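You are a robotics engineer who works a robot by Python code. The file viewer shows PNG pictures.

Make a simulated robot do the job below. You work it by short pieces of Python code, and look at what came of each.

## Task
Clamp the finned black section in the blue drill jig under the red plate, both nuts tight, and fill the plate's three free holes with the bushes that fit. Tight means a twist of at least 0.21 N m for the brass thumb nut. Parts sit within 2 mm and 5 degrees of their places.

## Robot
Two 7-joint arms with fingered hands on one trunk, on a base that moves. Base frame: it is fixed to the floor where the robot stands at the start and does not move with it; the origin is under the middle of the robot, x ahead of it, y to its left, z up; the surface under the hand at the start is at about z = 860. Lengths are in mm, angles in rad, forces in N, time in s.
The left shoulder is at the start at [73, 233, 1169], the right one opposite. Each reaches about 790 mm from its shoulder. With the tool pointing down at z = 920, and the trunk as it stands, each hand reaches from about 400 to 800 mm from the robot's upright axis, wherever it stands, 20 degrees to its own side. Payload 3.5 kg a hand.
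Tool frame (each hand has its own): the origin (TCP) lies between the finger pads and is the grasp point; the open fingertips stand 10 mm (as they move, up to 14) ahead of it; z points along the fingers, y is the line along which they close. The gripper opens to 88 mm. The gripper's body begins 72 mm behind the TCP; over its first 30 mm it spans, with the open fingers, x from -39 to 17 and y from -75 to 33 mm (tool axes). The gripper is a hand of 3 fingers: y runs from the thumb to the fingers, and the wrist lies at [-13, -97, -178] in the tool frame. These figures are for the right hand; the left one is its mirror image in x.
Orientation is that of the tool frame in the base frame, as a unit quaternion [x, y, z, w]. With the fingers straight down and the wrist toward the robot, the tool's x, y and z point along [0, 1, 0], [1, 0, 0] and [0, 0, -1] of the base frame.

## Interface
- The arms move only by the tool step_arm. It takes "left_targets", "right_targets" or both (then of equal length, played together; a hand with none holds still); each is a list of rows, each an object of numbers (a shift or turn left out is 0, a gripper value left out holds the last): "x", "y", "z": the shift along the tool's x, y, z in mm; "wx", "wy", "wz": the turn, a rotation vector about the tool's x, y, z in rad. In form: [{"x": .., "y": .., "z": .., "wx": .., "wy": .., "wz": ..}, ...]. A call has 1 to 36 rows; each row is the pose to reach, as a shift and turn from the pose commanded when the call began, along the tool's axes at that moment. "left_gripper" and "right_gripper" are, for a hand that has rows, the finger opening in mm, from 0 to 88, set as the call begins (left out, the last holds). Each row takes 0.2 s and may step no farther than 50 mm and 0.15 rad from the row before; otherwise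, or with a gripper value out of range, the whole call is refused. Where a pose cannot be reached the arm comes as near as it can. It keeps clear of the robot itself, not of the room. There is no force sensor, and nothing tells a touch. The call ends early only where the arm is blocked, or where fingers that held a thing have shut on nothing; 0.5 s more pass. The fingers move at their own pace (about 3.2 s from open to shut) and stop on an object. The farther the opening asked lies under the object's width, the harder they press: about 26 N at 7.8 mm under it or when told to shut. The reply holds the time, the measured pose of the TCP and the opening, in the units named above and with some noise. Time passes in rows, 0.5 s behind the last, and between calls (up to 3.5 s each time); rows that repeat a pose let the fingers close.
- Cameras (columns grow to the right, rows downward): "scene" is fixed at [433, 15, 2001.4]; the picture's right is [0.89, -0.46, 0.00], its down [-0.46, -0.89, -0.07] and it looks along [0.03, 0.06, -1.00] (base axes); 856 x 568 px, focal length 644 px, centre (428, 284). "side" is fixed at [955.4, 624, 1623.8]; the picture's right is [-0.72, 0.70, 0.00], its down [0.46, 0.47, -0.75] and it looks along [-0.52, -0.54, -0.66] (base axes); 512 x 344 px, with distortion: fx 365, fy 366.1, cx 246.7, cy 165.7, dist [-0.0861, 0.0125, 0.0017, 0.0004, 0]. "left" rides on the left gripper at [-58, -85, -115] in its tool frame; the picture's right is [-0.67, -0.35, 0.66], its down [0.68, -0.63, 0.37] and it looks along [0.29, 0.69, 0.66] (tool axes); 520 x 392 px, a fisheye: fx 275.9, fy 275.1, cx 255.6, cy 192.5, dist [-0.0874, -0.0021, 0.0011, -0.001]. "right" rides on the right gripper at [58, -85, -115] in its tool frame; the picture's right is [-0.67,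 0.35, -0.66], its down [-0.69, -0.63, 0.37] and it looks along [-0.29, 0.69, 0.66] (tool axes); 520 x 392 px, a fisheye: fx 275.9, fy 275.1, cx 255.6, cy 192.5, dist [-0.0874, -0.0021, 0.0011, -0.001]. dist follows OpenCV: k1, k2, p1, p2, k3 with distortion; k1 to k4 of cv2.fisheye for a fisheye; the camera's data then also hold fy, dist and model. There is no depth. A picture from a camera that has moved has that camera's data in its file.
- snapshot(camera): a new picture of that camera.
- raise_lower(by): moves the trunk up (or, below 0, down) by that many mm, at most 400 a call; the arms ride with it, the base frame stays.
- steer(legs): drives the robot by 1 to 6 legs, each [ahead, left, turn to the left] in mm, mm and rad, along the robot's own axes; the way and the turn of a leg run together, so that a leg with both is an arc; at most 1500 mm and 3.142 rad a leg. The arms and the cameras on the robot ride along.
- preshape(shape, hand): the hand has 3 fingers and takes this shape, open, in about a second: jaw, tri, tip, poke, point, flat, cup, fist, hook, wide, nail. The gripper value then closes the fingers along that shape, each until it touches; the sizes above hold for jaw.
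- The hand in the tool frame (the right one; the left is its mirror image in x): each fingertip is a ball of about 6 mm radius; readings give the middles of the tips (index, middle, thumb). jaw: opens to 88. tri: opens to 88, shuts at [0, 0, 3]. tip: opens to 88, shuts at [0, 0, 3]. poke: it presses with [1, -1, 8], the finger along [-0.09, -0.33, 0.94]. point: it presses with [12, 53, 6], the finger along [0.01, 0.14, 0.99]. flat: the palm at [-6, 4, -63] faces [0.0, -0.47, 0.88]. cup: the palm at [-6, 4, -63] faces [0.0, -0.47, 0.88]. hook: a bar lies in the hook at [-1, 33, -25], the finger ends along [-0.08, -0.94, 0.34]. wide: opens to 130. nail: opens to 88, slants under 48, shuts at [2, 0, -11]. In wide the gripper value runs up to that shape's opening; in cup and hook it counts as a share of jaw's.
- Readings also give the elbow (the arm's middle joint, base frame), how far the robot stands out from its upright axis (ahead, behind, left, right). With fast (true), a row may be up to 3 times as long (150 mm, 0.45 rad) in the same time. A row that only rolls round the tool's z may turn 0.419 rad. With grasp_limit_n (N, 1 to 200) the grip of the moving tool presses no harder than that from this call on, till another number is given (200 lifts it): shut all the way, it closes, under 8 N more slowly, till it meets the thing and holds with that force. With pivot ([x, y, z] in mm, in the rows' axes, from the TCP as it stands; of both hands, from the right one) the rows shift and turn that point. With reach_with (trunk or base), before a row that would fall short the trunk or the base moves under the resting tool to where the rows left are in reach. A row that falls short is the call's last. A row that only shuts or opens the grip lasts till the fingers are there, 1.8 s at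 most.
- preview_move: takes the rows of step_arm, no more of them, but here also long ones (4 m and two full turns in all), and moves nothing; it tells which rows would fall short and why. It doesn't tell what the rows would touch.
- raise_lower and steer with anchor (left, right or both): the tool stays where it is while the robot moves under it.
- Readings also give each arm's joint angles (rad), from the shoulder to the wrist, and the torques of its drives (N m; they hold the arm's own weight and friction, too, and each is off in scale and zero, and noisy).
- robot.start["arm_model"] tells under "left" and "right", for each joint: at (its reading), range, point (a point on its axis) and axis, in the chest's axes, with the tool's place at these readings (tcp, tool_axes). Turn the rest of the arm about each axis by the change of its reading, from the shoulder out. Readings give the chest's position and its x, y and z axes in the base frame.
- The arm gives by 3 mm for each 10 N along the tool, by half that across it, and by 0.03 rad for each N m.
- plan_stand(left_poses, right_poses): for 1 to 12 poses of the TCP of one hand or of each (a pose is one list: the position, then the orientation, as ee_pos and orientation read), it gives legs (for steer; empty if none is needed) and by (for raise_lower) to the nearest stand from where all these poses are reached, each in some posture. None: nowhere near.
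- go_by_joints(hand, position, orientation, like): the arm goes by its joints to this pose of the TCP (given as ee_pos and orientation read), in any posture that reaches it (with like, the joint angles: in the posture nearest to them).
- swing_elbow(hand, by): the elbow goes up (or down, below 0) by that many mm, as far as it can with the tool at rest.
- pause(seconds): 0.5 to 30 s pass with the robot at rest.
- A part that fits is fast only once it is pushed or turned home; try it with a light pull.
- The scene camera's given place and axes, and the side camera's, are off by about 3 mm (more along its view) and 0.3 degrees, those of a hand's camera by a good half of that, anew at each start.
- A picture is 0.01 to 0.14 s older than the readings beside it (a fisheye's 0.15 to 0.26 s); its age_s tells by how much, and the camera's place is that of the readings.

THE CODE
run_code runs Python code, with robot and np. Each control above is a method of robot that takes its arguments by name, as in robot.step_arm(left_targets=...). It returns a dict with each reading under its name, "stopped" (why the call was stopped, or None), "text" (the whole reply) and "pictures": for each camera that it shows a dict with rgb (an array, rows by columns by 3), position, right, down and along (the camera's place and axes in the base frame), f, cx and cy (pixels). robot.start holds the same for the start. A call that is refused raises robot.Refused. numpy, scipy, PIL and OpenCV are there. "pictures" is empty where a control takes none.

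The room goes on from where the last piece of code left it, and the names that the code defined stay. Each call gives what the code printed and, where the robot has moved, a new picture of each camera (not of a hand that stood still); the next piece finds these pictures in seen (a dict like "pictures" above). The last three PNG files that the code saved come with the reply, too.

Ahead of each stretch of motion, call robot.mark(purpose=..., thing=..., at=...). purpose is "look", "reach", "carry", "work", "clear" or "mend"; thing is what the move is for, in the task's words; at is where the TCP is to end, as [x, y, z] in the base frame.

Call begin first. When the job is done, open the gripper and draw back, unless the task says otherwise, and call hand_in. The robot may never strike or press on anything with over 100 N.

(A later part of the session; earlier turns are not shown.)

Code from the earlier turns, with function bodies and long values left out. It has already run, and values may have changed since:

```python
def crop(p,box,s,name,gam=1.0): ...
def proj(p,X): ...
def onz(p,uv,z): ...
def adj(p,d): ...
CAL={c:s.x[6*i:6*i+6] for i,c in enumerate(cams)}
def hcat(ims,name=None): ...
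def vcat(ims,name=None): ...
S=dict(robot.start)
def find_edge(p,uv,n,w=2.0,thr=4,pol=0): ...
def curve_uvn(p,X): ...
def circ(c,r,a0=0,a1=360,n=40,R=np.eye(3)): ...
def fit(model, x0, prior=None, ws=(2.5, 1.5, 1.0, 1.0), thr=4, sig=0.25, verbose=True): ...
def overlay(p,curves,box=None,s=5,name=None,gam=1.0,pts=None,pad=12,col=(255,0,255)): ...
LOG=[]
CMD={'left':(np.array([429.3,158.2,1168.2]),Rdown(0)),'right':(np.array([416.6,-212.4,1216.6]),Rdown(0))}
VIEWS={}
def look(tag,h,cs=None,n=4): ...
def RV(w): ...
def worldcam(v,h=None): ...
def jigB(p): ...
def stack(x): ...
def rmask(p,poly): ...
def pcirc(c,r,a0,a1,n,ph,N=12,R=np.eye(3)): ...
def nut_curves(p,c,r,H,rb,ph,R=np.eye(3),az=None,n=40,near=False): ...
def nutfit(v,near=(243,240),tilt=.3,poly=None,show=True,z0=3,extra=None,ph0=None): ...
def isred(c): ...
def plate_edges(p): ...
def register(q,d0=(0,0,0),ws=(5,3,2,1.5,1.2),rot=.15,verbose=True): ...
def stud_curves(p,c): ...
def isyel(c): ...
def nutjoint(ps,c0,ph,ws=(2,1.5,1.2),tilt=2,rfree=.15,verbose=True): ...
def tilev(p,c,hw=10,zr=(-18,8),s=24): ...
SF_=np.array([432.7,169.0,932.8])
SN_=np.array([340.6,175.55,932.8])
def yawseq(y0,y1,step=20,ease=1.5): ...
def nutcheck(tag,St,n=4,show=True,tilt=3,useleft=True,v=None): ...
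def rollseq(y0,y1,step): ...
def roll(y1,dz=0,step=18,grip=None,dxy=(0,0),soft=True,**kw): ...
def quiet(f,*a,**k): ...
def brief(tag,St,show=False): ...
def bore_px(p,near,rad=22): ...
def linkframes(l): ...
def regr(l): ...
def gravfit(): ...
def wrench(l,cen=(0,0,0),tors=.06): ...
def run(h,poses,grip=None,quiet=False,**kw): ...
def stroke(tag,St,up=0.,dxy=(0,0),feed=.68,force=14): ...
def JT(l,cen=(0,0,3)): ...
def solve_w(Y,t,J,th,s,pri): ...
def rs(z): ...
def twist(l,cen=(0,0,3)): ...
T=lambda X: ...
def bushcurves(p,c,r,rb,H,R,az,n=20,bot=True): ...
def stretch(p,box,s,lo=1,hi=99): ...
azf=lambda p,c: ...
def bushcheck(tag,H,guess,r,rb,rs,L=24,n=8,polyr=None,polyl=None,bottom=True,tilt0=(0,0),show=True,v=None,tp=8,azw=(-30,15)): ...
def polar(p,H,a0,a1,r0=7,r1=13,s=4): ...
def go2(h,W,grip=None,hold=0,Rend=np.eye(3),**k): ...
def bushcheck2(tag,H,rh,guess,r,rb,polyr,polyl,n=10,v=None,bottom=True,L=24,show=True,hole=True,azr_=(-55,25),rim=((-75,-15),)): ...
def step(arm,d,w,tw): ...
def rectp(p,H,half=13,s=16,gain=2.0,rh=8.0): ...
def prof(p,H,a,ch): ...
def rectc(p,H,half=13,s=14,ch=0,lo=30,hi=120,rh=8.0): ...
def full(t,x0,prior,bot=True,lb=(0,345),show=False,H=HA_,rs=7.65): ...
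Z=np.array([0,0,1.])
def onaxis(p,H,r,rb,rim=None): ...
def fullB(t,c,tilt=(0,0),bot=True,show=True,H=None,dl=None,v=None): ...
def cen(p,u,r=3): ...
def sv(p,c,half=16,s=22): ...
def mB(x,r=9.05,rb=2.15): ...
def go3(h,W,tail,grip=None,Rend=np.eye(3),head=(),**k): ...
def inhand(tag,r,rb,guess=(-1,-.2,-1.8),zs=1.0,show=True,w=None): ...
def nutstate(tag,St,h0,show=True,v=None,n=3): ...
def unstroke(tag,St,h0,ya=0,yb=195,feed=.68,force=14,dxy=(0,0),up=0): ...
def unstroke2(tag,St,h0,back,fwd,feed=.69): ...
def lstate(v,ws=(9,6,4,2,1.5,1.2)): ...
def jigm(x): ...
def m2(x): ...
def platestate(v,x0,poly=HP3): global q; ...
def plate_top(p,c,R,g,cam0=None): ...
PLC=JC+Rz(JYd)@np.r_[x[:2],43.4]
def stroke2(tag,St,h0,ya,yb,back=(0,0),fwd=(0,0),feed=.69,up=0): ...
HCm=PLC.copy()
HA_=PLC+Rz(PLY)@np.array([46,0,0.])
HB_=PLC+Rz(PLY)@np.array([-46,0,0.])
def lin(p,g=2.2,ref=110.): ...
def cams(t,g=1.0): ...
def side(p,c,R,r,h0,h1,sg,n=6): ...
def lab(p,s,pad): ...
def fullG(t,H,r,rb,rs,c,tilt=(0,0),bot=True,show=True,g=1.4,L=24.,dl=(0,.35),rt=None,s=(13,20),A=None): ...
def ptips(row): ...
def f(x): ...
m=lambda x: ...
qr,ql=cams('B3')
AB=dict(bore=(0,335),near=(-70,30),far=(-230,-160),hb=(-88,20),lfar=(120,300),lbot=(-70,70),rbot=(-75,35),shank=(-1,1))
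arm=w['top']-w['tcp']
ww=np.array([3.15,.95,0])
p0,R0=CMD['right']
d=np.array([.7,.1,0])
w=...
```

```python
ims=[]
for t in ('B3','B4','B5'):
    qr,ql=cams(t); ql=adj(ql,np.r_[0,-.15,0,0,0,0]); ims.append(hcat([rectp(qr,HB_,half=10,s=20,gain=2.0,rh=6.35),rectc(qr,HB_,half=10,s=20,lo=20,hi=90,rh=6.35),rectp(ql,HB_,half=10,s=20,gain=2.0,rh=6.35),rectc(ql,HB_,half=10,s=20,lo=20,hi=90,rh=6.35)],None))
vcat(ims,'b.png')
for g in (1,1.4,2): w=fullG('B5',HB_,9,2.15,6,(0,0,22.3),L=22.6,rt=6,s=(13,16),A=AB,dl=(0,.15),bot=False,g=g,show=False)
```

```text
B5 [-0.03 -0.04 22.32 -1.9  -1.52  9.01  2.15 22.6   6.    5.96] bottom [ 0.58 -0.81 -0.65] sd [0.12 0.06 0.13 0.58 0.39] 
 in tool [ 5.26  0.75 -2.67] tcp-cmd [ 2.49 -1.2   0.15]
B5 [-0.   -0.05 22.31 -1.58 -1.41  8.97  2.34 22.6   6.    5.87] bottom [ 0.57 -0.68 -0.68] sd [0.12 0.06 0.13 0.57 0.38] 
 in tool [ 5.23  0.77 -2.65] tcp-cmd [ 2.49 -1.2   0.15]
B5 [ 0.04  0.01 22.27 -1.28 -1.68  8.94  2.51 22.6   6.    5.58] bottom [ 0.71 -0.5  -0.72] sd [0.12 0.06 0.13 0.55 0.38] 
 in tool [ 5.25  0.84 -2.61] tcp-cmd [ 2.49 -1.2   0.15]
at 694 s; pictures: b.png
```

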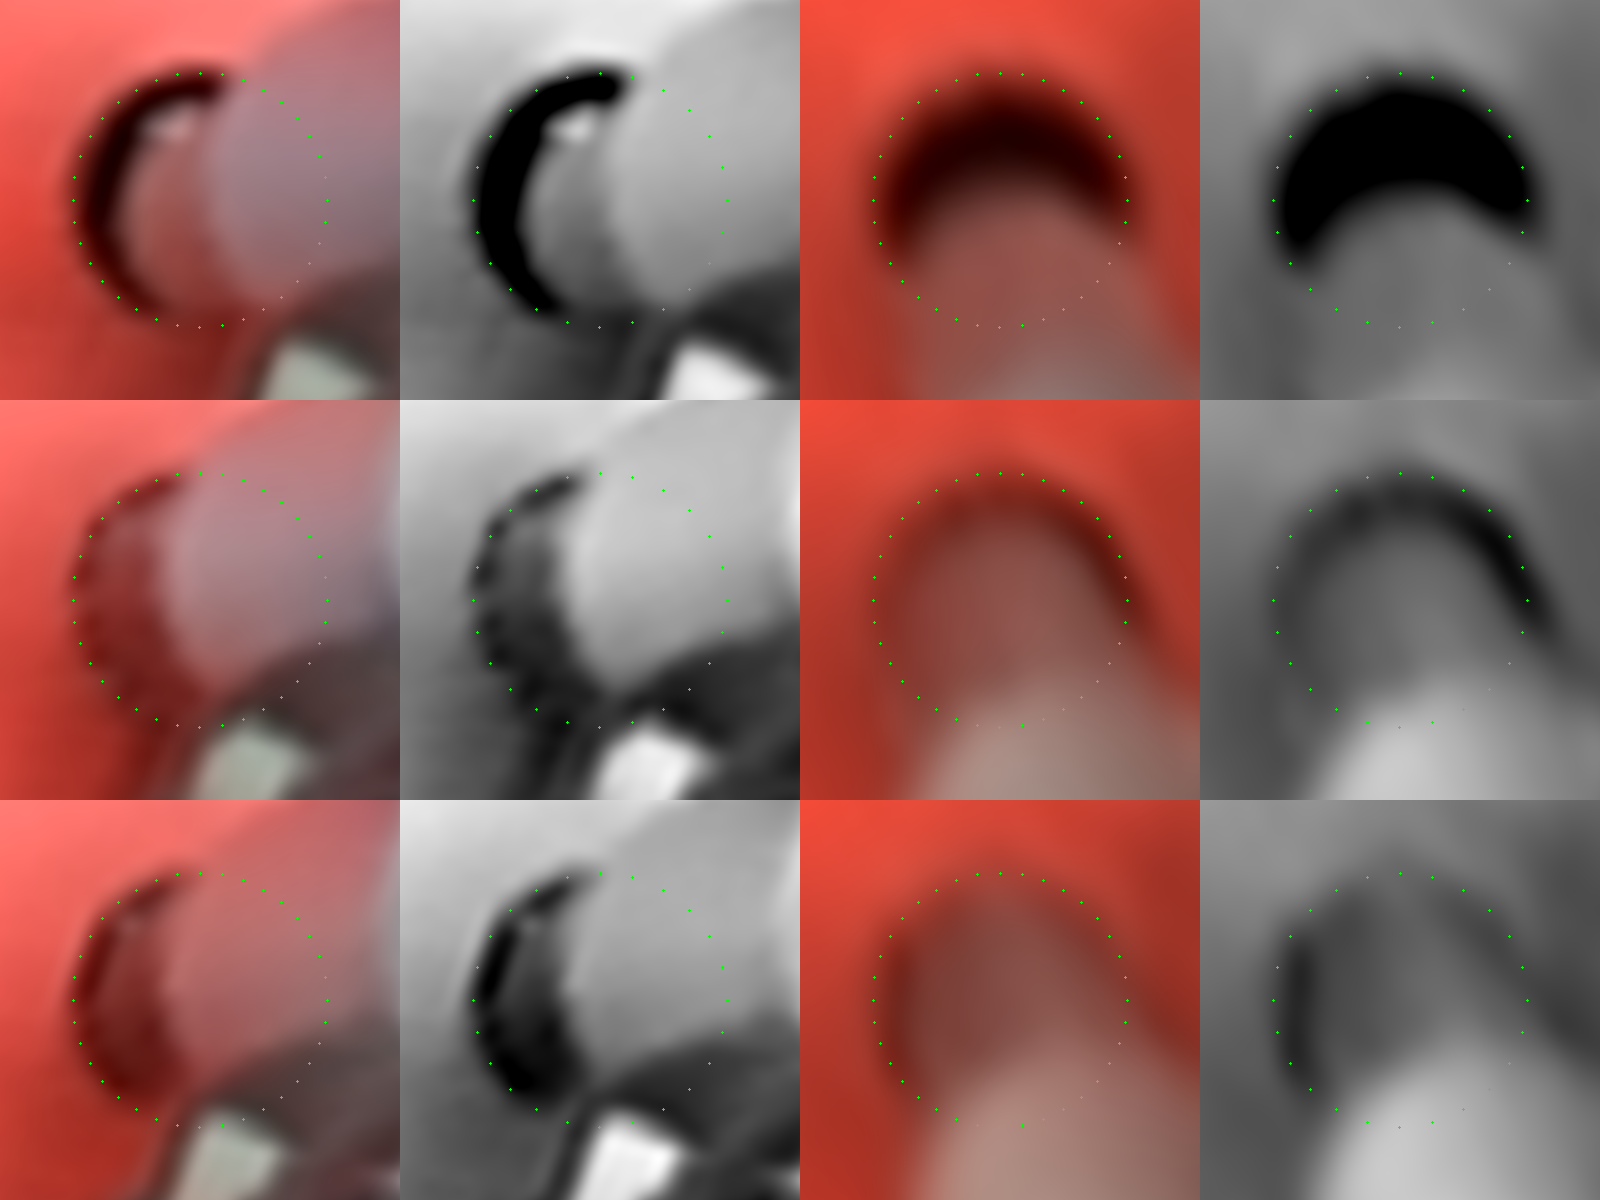

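```python
arm=w['top']-w['tcp']
run('right',[step(arm,[-.4,0,1.1],[0,1.2,0],0),step(arm,[-.4,0,1.1],[0,2.6,0],0),step(arm,[0,0,0],[0,2.6,0],0),step(arm,[0,0,-1.2],[0,2.2,0],0)])
print(twist(LOG[-1]))
look('B6','right',['right','left'],10)
for z in (19,22): w=fullG('B6',HB_,9,2.15,6,(0,0,z),L=22.6,rt=6,s=(13,16),A={**AB,'shank':()},dl=(0,.15),bot=False)
qr,ql=cams('B6'); hcat([rectp(qr,HB_,half=10,s=20,gain=2.0,rh=6.35),rectc(qr,HB_,half=10,s=20,lo=20,hi=90,rh=6.35),rectp(ql,HB_,half=10,s=20,gain=2.0,rh=6.35),rectc(ql,HB_,half=10,s=20,lo=20,hi=90,rh=6.35)],'b.png')
```

```text
t=695.3 right pos [389.9 214.9 941.5] yaw 40.0 err [ 0.08  0.2  -0.12] rot [-0.06  0.22  0.07] open 8.0 stopped None
   q [ 1.19  0.44 -1.34  1.86  1.04 -1.33  1.46] tq [16.09  2.03  4.31  2.04 -0.27  0.11  0.07] tips [[4.8, 12.4, 2.7], [-8.9, 2.9, 1.3], [0.2, -10.9, 2.3]]
(array([0.77, 0.33, 0.26, 0.01, 0.01, 0.02]), np.float64(0.048), 2.3)
B6 [ 0.29  0.18 20.09 -2.57  1.49  8.93  2.28 22.6   6.    6.  ] bottom [-0.31 -0.86 -2.88] sd [0.15 0.06 0.18 0.66 0.5 ] 
 in tool [ 5.3   0.53 -2.62] tcp-cmd [ 2.99 -0.88 -0.86]
B6 [ 0.28  0.17 20.1  -2.55  1.48  8.93  2.28 22.6   6.    6.  ] bottom [-0.32 -0.85 -2.87] sd [0.15 0.06 0.18 0.66 0.5 ] 
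 in tool [ 5.31  0.52 -2.63] tcp-cmd [ 2.99 -0.88 -0.86]
at 695 s; pictures: scene, right, side, a.png, b.png
```

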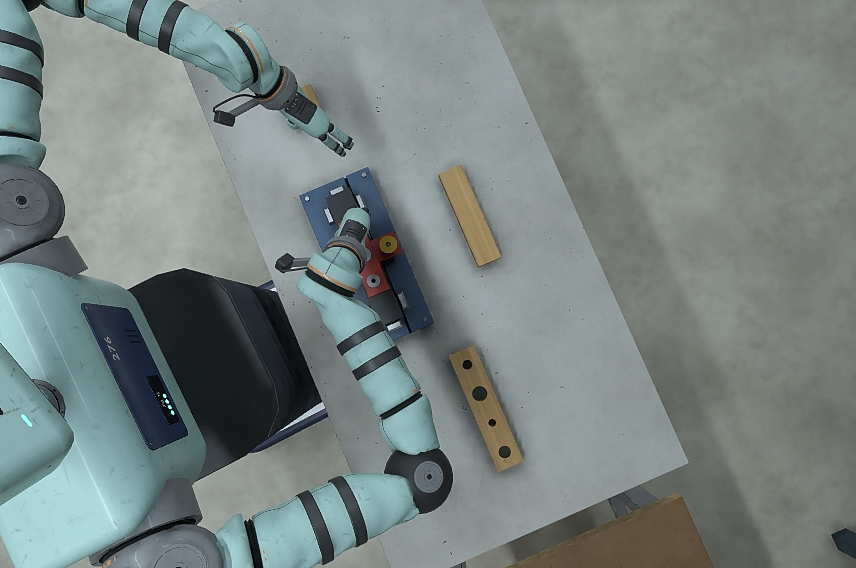

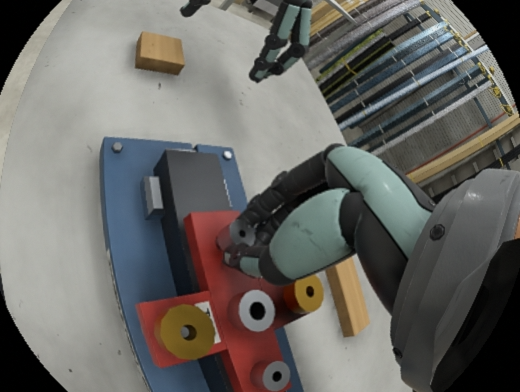

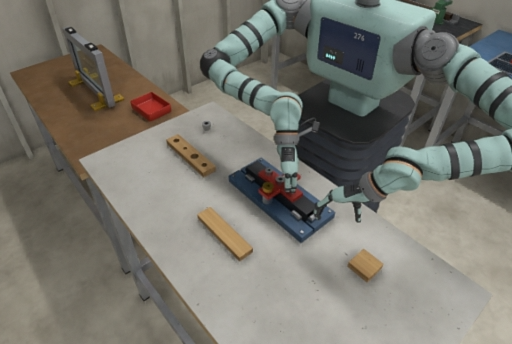

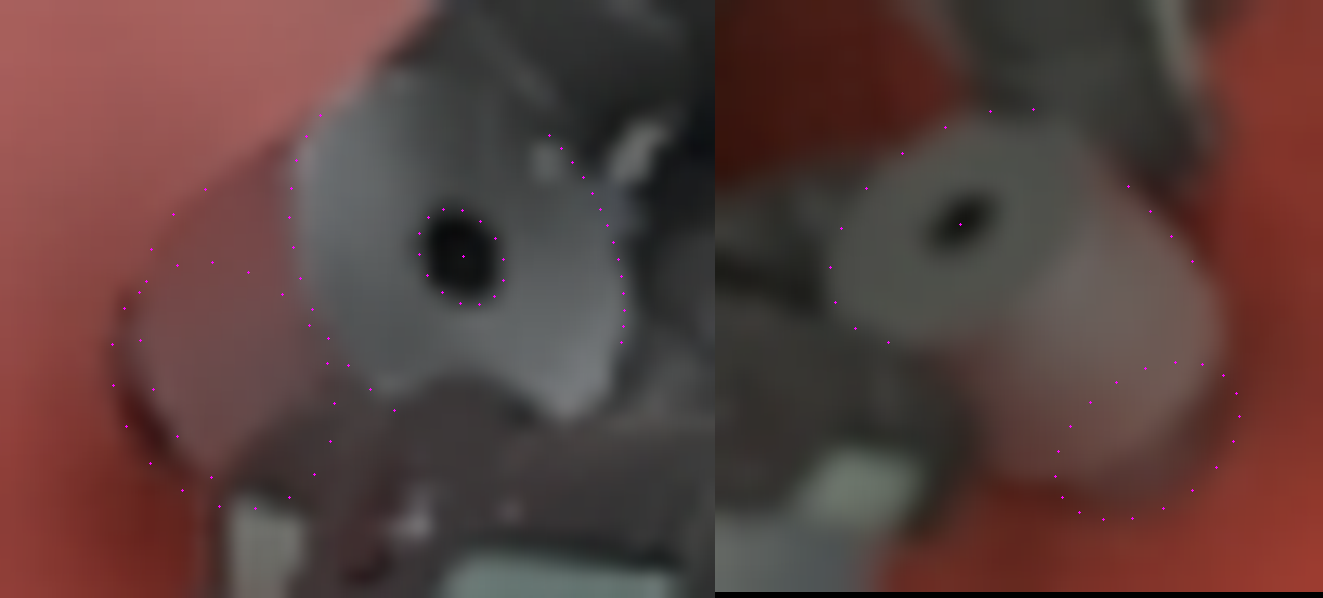

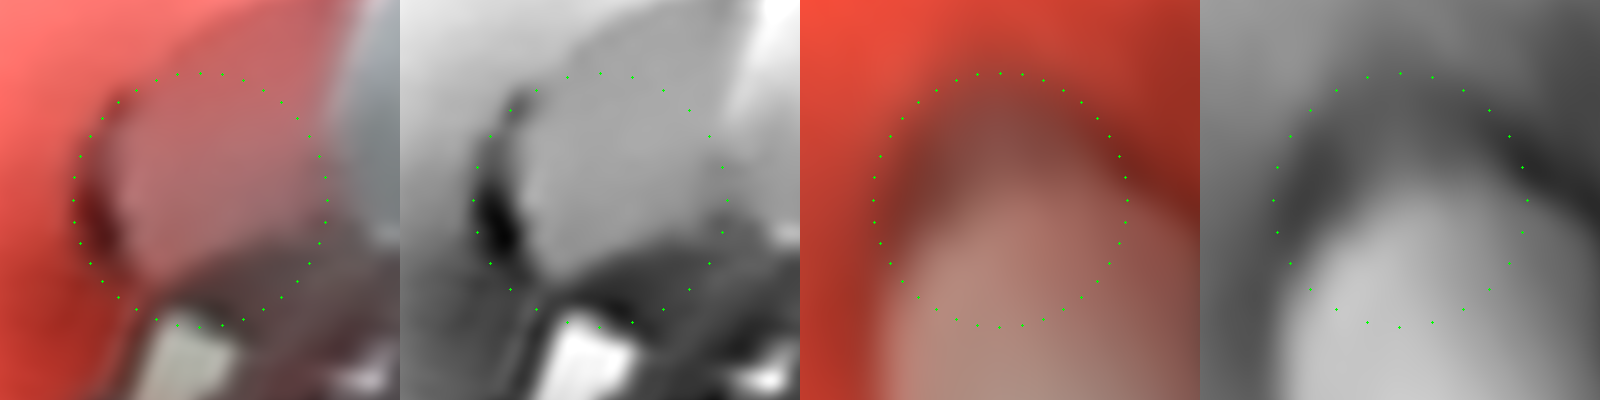

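```python
arm=w['top']-w['tcp']
run('right',[step(arm,[-.2,-.1,-2.5],[.3,-.6,0],0),step(arm,[-.3,-.1,-5],[.5,-1,0],0),step(arm,[-.3,-.1,-6.3],[.5,-1,0],0)])
print(twist(LOG[-1]))
if S['right_ee_pos'][2]<938:
    robot.mark(purpose='clear',thing='bush for the left hole',at=[float(a) for a in CMD['right'][0]+40*Z])
    run('right',[CMD['right']],grip=33)
look('B7','right',['right','left'],8)
w=fullG('B7',HB_,9,2.15,6,(0,0,13.4),L=22.6,rt=6,s=(13,16),A={**AB,'shank':()},dl=(0,.15),bot=False)
print(onaxis(w['qr'],HB_,9,2.15),onaxis(w['ql'],HB_,9,2.15)); print(twist(LOG[-1]))
```

```text
t=696.1 right pos [389.9 215.  935.2] yaw 40.0 err [ 0.32  0.38 -0.14] rot [0.08 0.15 0.07] open 8.0 stopped None
   q [ 1.17  0.44 -1.35  1.86  0.99 -1.31  1.46] tq [15.88  3.04  4.    2.65 -0.43  0.09  0.1 ] tips [[4.8, 12.4, 2.7], [-8.9, 2.9, 1.3], [0.2, -10.9, 2.3]]
(array([ 0.58,  0.59, -0.08, -0.01,  0.01,  0.05]), np.float64(0.048), 2.8)
t=697.8 right pos [389.9 214.7 935. ] yaw 40.0 err [ 0.32  0.08 -0.34] rot [-0.07  0.1   0.07] open 33.6 stopped None
   q [ 1.17  0.44 -1.35  1.86  0.99 -1.31  1.46] tq [15.08  2.84  3.19  2.23 -0.06 -0.14  0.06] tips [[5.4, 23.0, 3.1], [-10.9, 23.0, 3.0], [0.5, -22.2, 2.9]]
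B7 [ 0.9   0.46 12.81 -0.79  0.34  9.04  2.32 22.6   6.    6.  ] bottom [  0.76   0.14 -10.18] sd [0.14 0.05 0.16 0.55 0.48] 
 in tool [ 5.26  1.02 -2.73] tcp-cmd [ 3.49 -0.78 -1.94]
[13.92 -0.26  2.13  9.  ] [12.57 -0.69  2.04  9.  ]
(array([-0.05, -1.02,  1.96, -0.  ,  0.01,  0.07]), np.float64(0.048), 0.9)
at 698 s; pictures: scene, right, side, a.png
```

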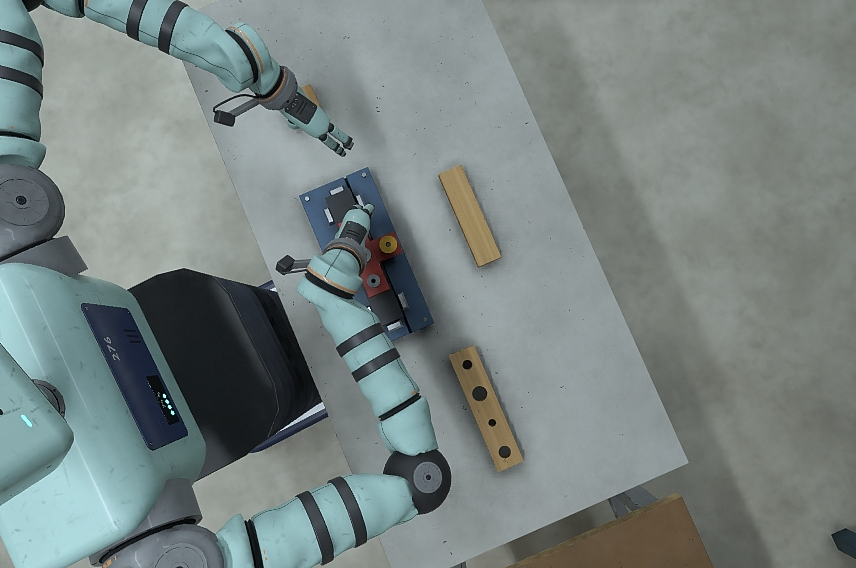

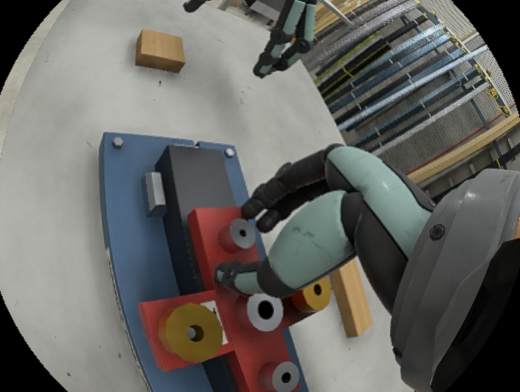

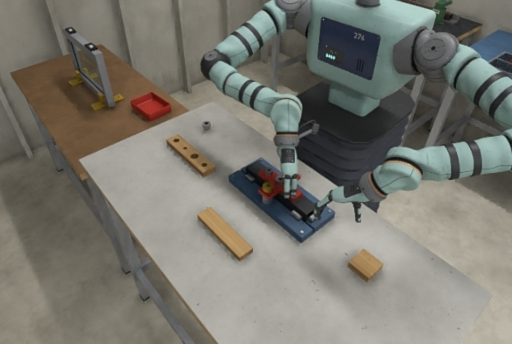

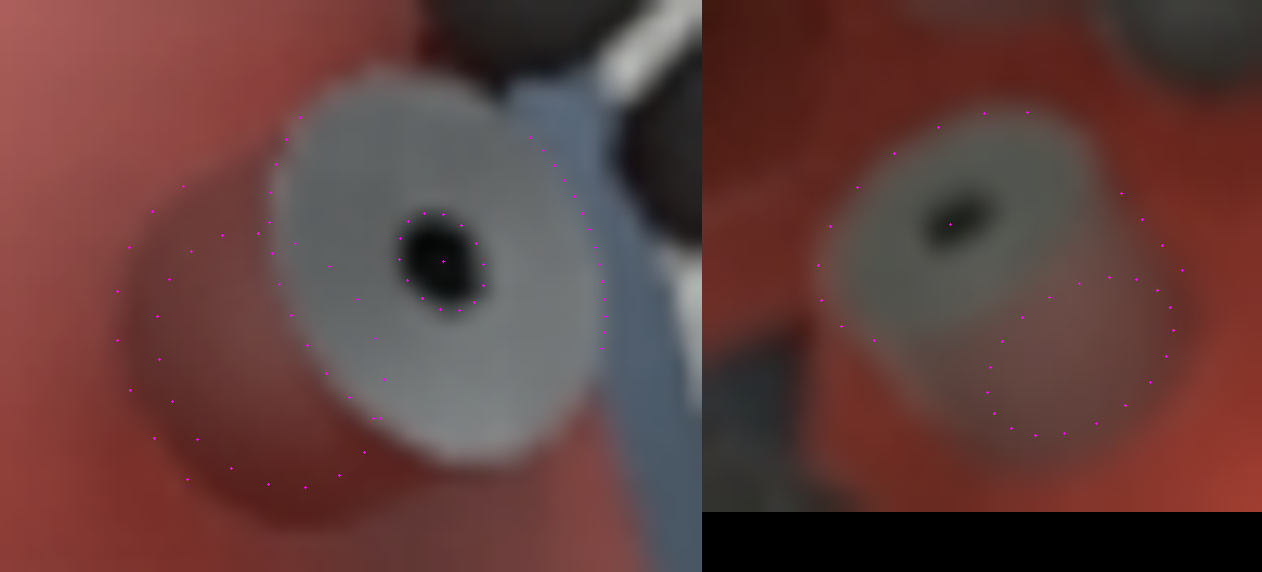

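```python
p0=CMD['right'][0]; tg=np.array([385,10,1020.])
robot.mark(purpose='clear',thing='the clamped jig with its bushes',at=[float(a) for a in tg])
W=[(p0+[0,-2,58],40),(tg,40)]
go3('right',W,[0*Z],grip=70,head=[8*Z,22*Z])
v=look('end','right',['right','left','scene','side'],10)
sc=adj(v['scene'],CAL['scene']); ql=register(worldcam(v,'left'),np.array([2.5,-2,-2.5]))
HS=((HA_,10.85,3.6),(HCm,13,5.7),(HB_,9,2.15))
cur=[]
for H,r,rb in HS:
    m=lambda x:[(p,circ(H+x[:3],rr,0,345,24,RV([x[3],x[4],0]))) for p in (sc,ql) for rr in ((r,rb) if rb>3 else (r,))]
    x=fit(m,[0,0,13,0,0],prior=[3,3,3,5,5],ws=(2,1.5,1,.8),thr=2,verbose=False); print(r,x,fit.sd); cur+=[circ(H+x[:3],r,n=20)]
hcat([overlay(sc,cur,box=(290,155,445,360),s=5),overlay(ql,cur,box=(265,0,430,205),s=5,gam=.8)],'a.png')
crop(v['right'],(100,0,400,200),4,'b.png',.8)
```

```text
t=700.3 right pos [ 384.4    8.2 1019.1] yaw 40.2 err [-0.6 -1.8 -0.9] rot [-0.15 -0.06  0.2 ] open 71.6 stopped None
   q [ 1.12  1.18 -1.17  2.34  1.25 -1.21  1.18] tq [13.96  5.62  3.38  1.22 -0.18  0.06  0.16] tips [[5.2, 41.0, 3.0], [-8.6, 41.0, 2.4], [-0.4, -42.1, 2.8]]
reg [ 2.25 -2.25 -1.13  0.03  0.28  0.22] n 168 med 0.19
10.85 [-0.57 -0.01 13.06  0.08  0.48] [0.07 0.1  0.08 0.61 0.81]
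13 [ 0.65  0.27 13.09  0.94  0.79] [0.07 0.09 0.08 0.53 0.64]
9 [ 0.83  0.64 13.44 -0.42 -2.37] [0.09 0.11 0.12 0.7  1.16]
at 700 s; pictures: scene, right, side, a.png, b.png
```

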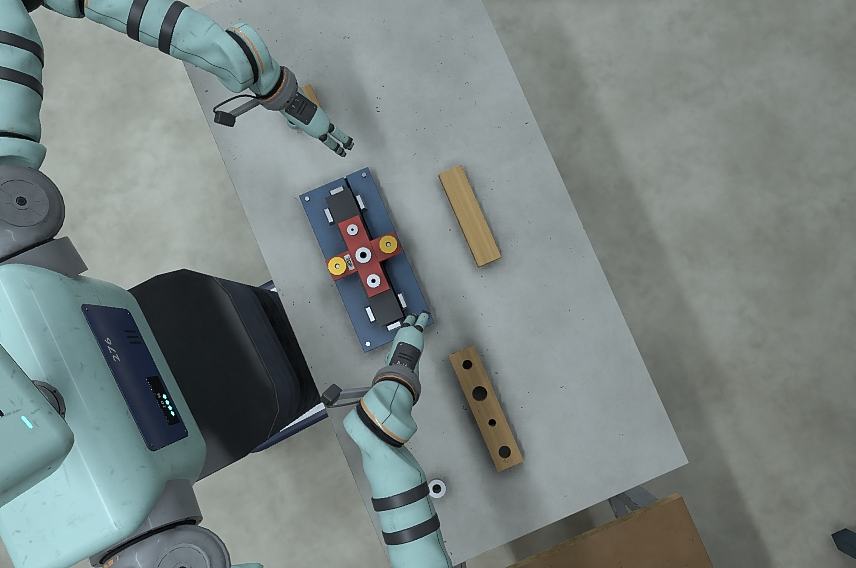

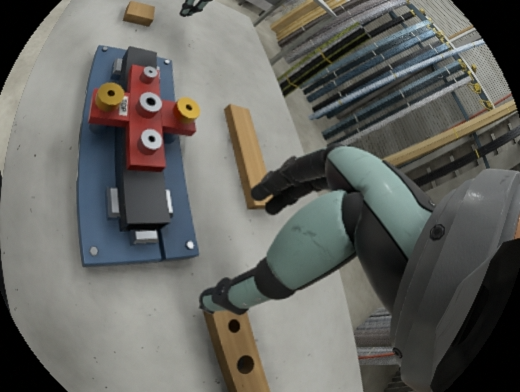

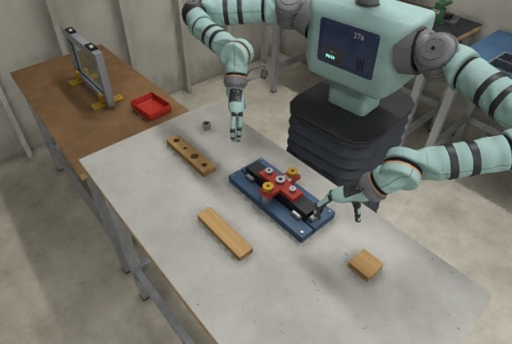

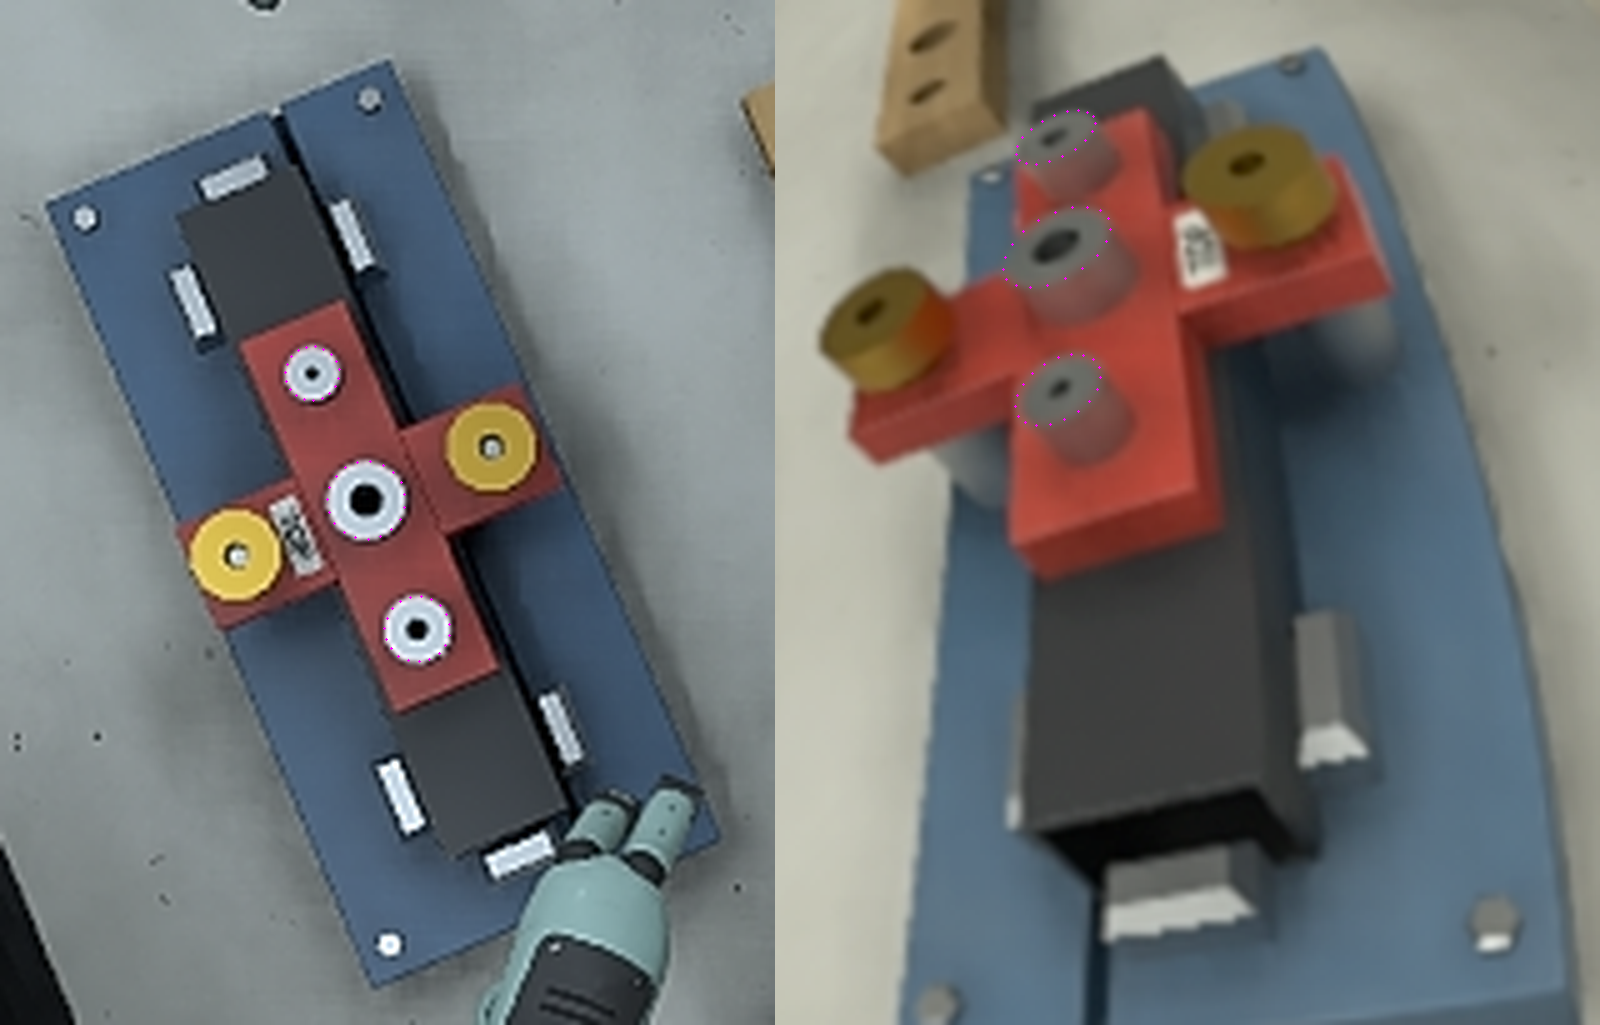

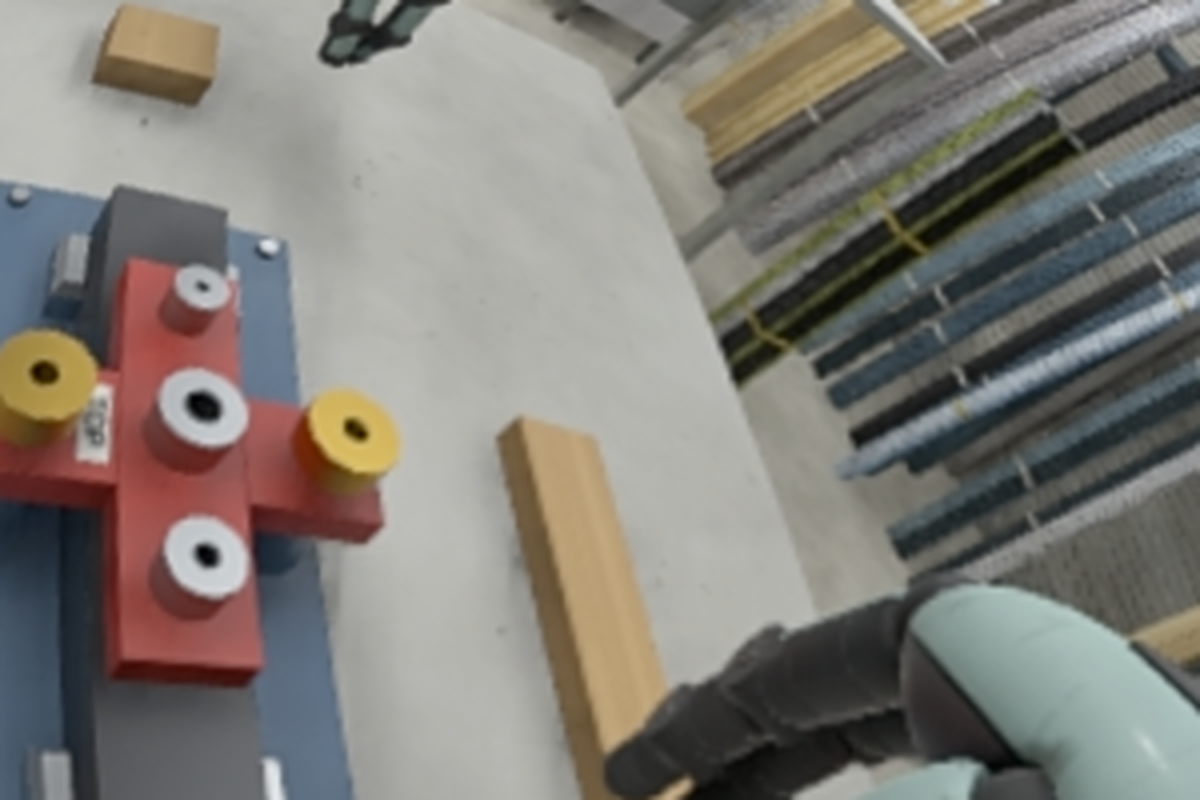

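```python
def nutph(t,St,useR=True):
    v=VIEWS[t]; qr,ql=cams(t); ps=(qr,ql) if useR else (ql,); res_=[]
    for ph in (0,10,20):
        c0=np.r_[St[:2],PLC[2]+15.6]; az=[azf(p,c0) for p in ps]
        m=lambda x:sum([nut_curves(p,x[:3],15,11.05,4.1,x[3],R=RV([x[4],x[5],0]),az=a) for p,a in zip(ps,az)],[])
        x=fit(m,np.r_[c0,ph,0,0],prior=[1,1,3,30,1,1],ws=(3,2,1.5,1),thr=3,verbose=False)
        e=np.concatenate([np.minimum(np.abs(((proj(p,X)-e_)*n_).sum(1)),.5)*ok+.5*~ok for (p,X),(e_,n_,ok) in zip(m(x),fit.M)]); res_.append((e.mean(),x))
    e,x=min(res_,key=lambda t:t[0]); print(t,'h %.2f'%(x[2]-PLC[2]),'off',(x[:3]-St)[:2],'phase %.1f'%(x[3]%30),'res %.2f'%e)
print('near'); [nutph(t,SN_) for t in ('z0','A3','C3','C6','B3','B7','end')]
print('far'); [nutph(t,SF_) for t in ('rf11','B3','B6','end')]
for t in ('rf9','rf10','rf11','rn9','rn10'):
    if 'nut' in VIEWS[t]: print(t,VIEWS[t]['nut'][3]%30,VIEWS[t]['hax'])
s0=robot.start['pictures']
hcat([crop(s0['scene'],(230,0,700,568),1.6,None),crop(v['scene'],(230,0,700,568),1.6,None)],'a.png')
hcat([crop(s0['side'],(0,0,512,344),1.6,None),crop(v['side'],(0,0,512,344),1.6,None)],'b.png')
```

```text
near
z0 h 15.74 off [ 0.25 -0.61] phase 19.6 res 0.18
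A3 h 16.08 off [ 0.06 -0.52] phase 17.6 res 0.20
C3 h 15.99 off [ 0.19 -0.84] phase 19.9 res 0.21
C6 h 16.04 off [ 0.05 -0.71] phase 21.1 res 0.18
B3 h 15.79 off [ 0.27 -0.84] phase 19.2 res 0.20
B7 h 15.20 off [ 0.46 -1.04] phase 22.6 res 0.24
end h 16.28 off [-0.02 -0.4 ] phase 18.5 res 0.20
far
rf11 h 15.52 off [ 0.19 -0.41] phase 17.7 res 0.23
B3 h 15.83 off [-0.06 -0.44] phase 20.9 res 0.31
B6 h 15.85 off [-0.02 -0.31] phase 19.9 res 0.27
end h 15.81 off [ 0.09 -0.  ] phase 23.4 res 0.20
rf9 17.525194171064015 15.789073780703802
rf10 20.97005284064241 15.498335823655566
rf11 17.33473169713616 15.551670121603365
rn9 20.043210447955026 15.206239904593758
rn10 21.160549213073992 15.606495738390777
at 700 s; pictures: a.png, b.png
```

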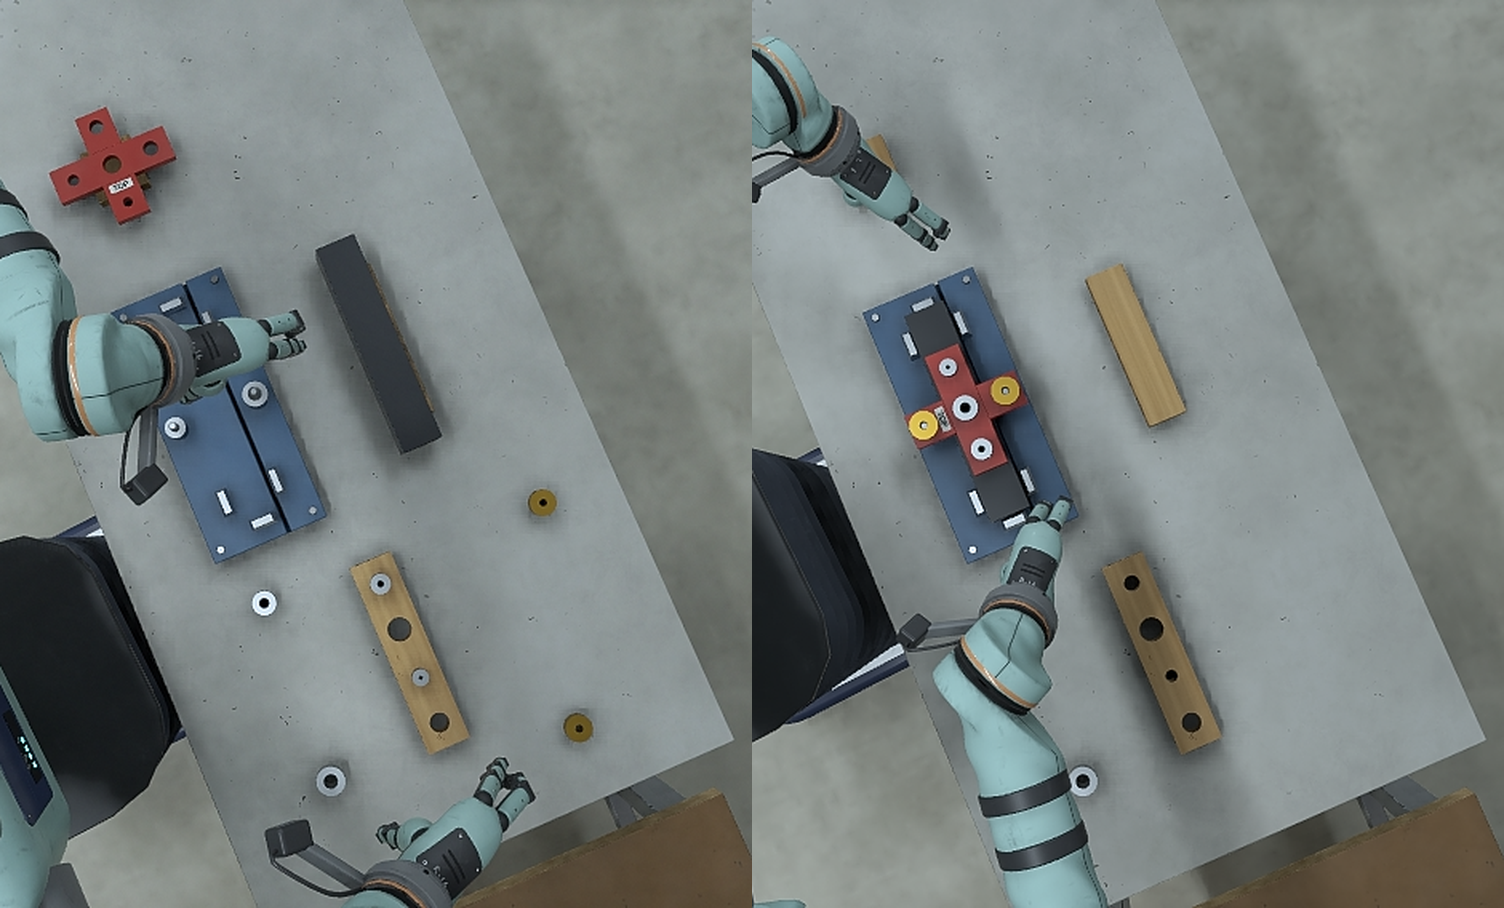

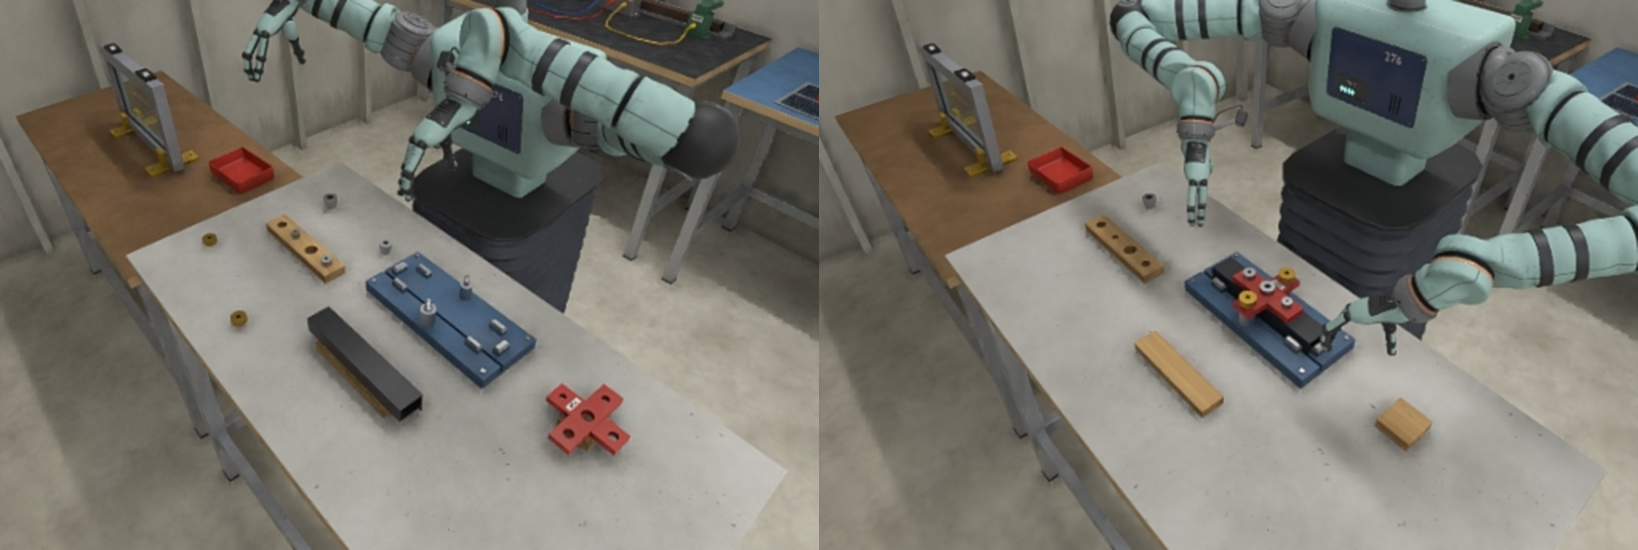

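```python
def harm(p,c,n=12,arc=None):
    a=np.linspace(0,360,145)[:-1] if arc is None else np.linspace(*arc,90)
    X=c+14.75*np.stack([np.cos(np.radians(a)),np.sin(np.radians(a)),0*a],-1); uv,nn=curve_uvn(p,X); e,ok,b=find_edge(p,uv,nn,1.5,3)
    P=onz(p,e,c[2])-c; r=np.hypot(P[:,0],P[:,1])[ok]; t=np.arctan2(P[:,1],P[:,0])[ok]
    A=np.stack([f(k*t) for k in (n,1,2,3,4) for f in (np.cos,np.sin)]+[0*t+1],-1); y=np.linalg.lstsq(A,r,rcond=1e-3)[0]
    return round(np.degrees(np.arctan2(y[1],y[0]))/n%30,1),round(np.hypot(*y[:2]),3)
c=np.r_[SF_[:2]+[.1,-.3],PLC[2]+15.7]
for t in ('r10','r11','r12','rn0','rn5','rn10','z0','A3','A4','A5','end'):
    if 'left' in VIEWS[t]:
        q=dict(ql); q['f32']=VIEWS[t]['left']['f32']; q['rgb']=VIEWS[t]['left']['rgb']; q.pop('_s',None); az=azf(q,c)
        print(t,'left',harm(q,c,arc=(az+135,az+275)))
for t in ('z0','end'): print(t,'scene',harm(adj(VIEWS[t]['scene'],CAL['scene']),c))
box=(268,46,308,84)
hcat([crop(VIEWS[t]['left'],box,13,None,.8) for t in ('z0','A3','end')],'a.png')
```

```text
r10 left (np.float64(16.6), np.float64(0.149))
r11 left (np.float64(16.2), np.float64(0.167))
r12 left (np.float64(12.7), np.float64(0.168))
rn0 left (np.float64(11.0), np.float64(0.104))
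rn5 left (np.float64(16.0), np.float64(0.15))
rn10 left (np.float64(15.7), np.float64(0.15))
z0 left (np.float64(15.9), np.float64(0.14))
A3 left (np.float64(16.7), np.float64(0.133))
A4 left (np.float64(15.6), np.float64(0.164))
A5 left (np.float64(15.5), np.float64(0.165))
end left (np.float64(20.4), np.float64(0.06))
z0 scene (np.float64(17.5), np.float64(0.152))
end scene (np.float64(17.8), np.float64(0.149))
at 700 s; pictures: a.png
```

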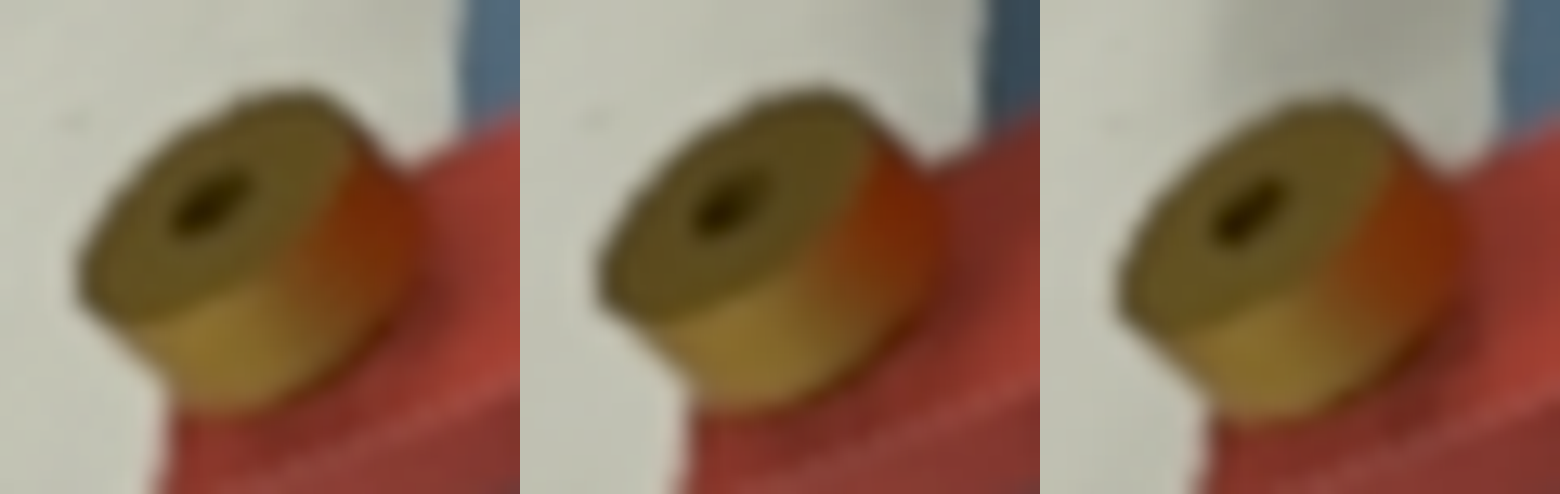

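Request:
hand_in()

```text
Handed in.
```

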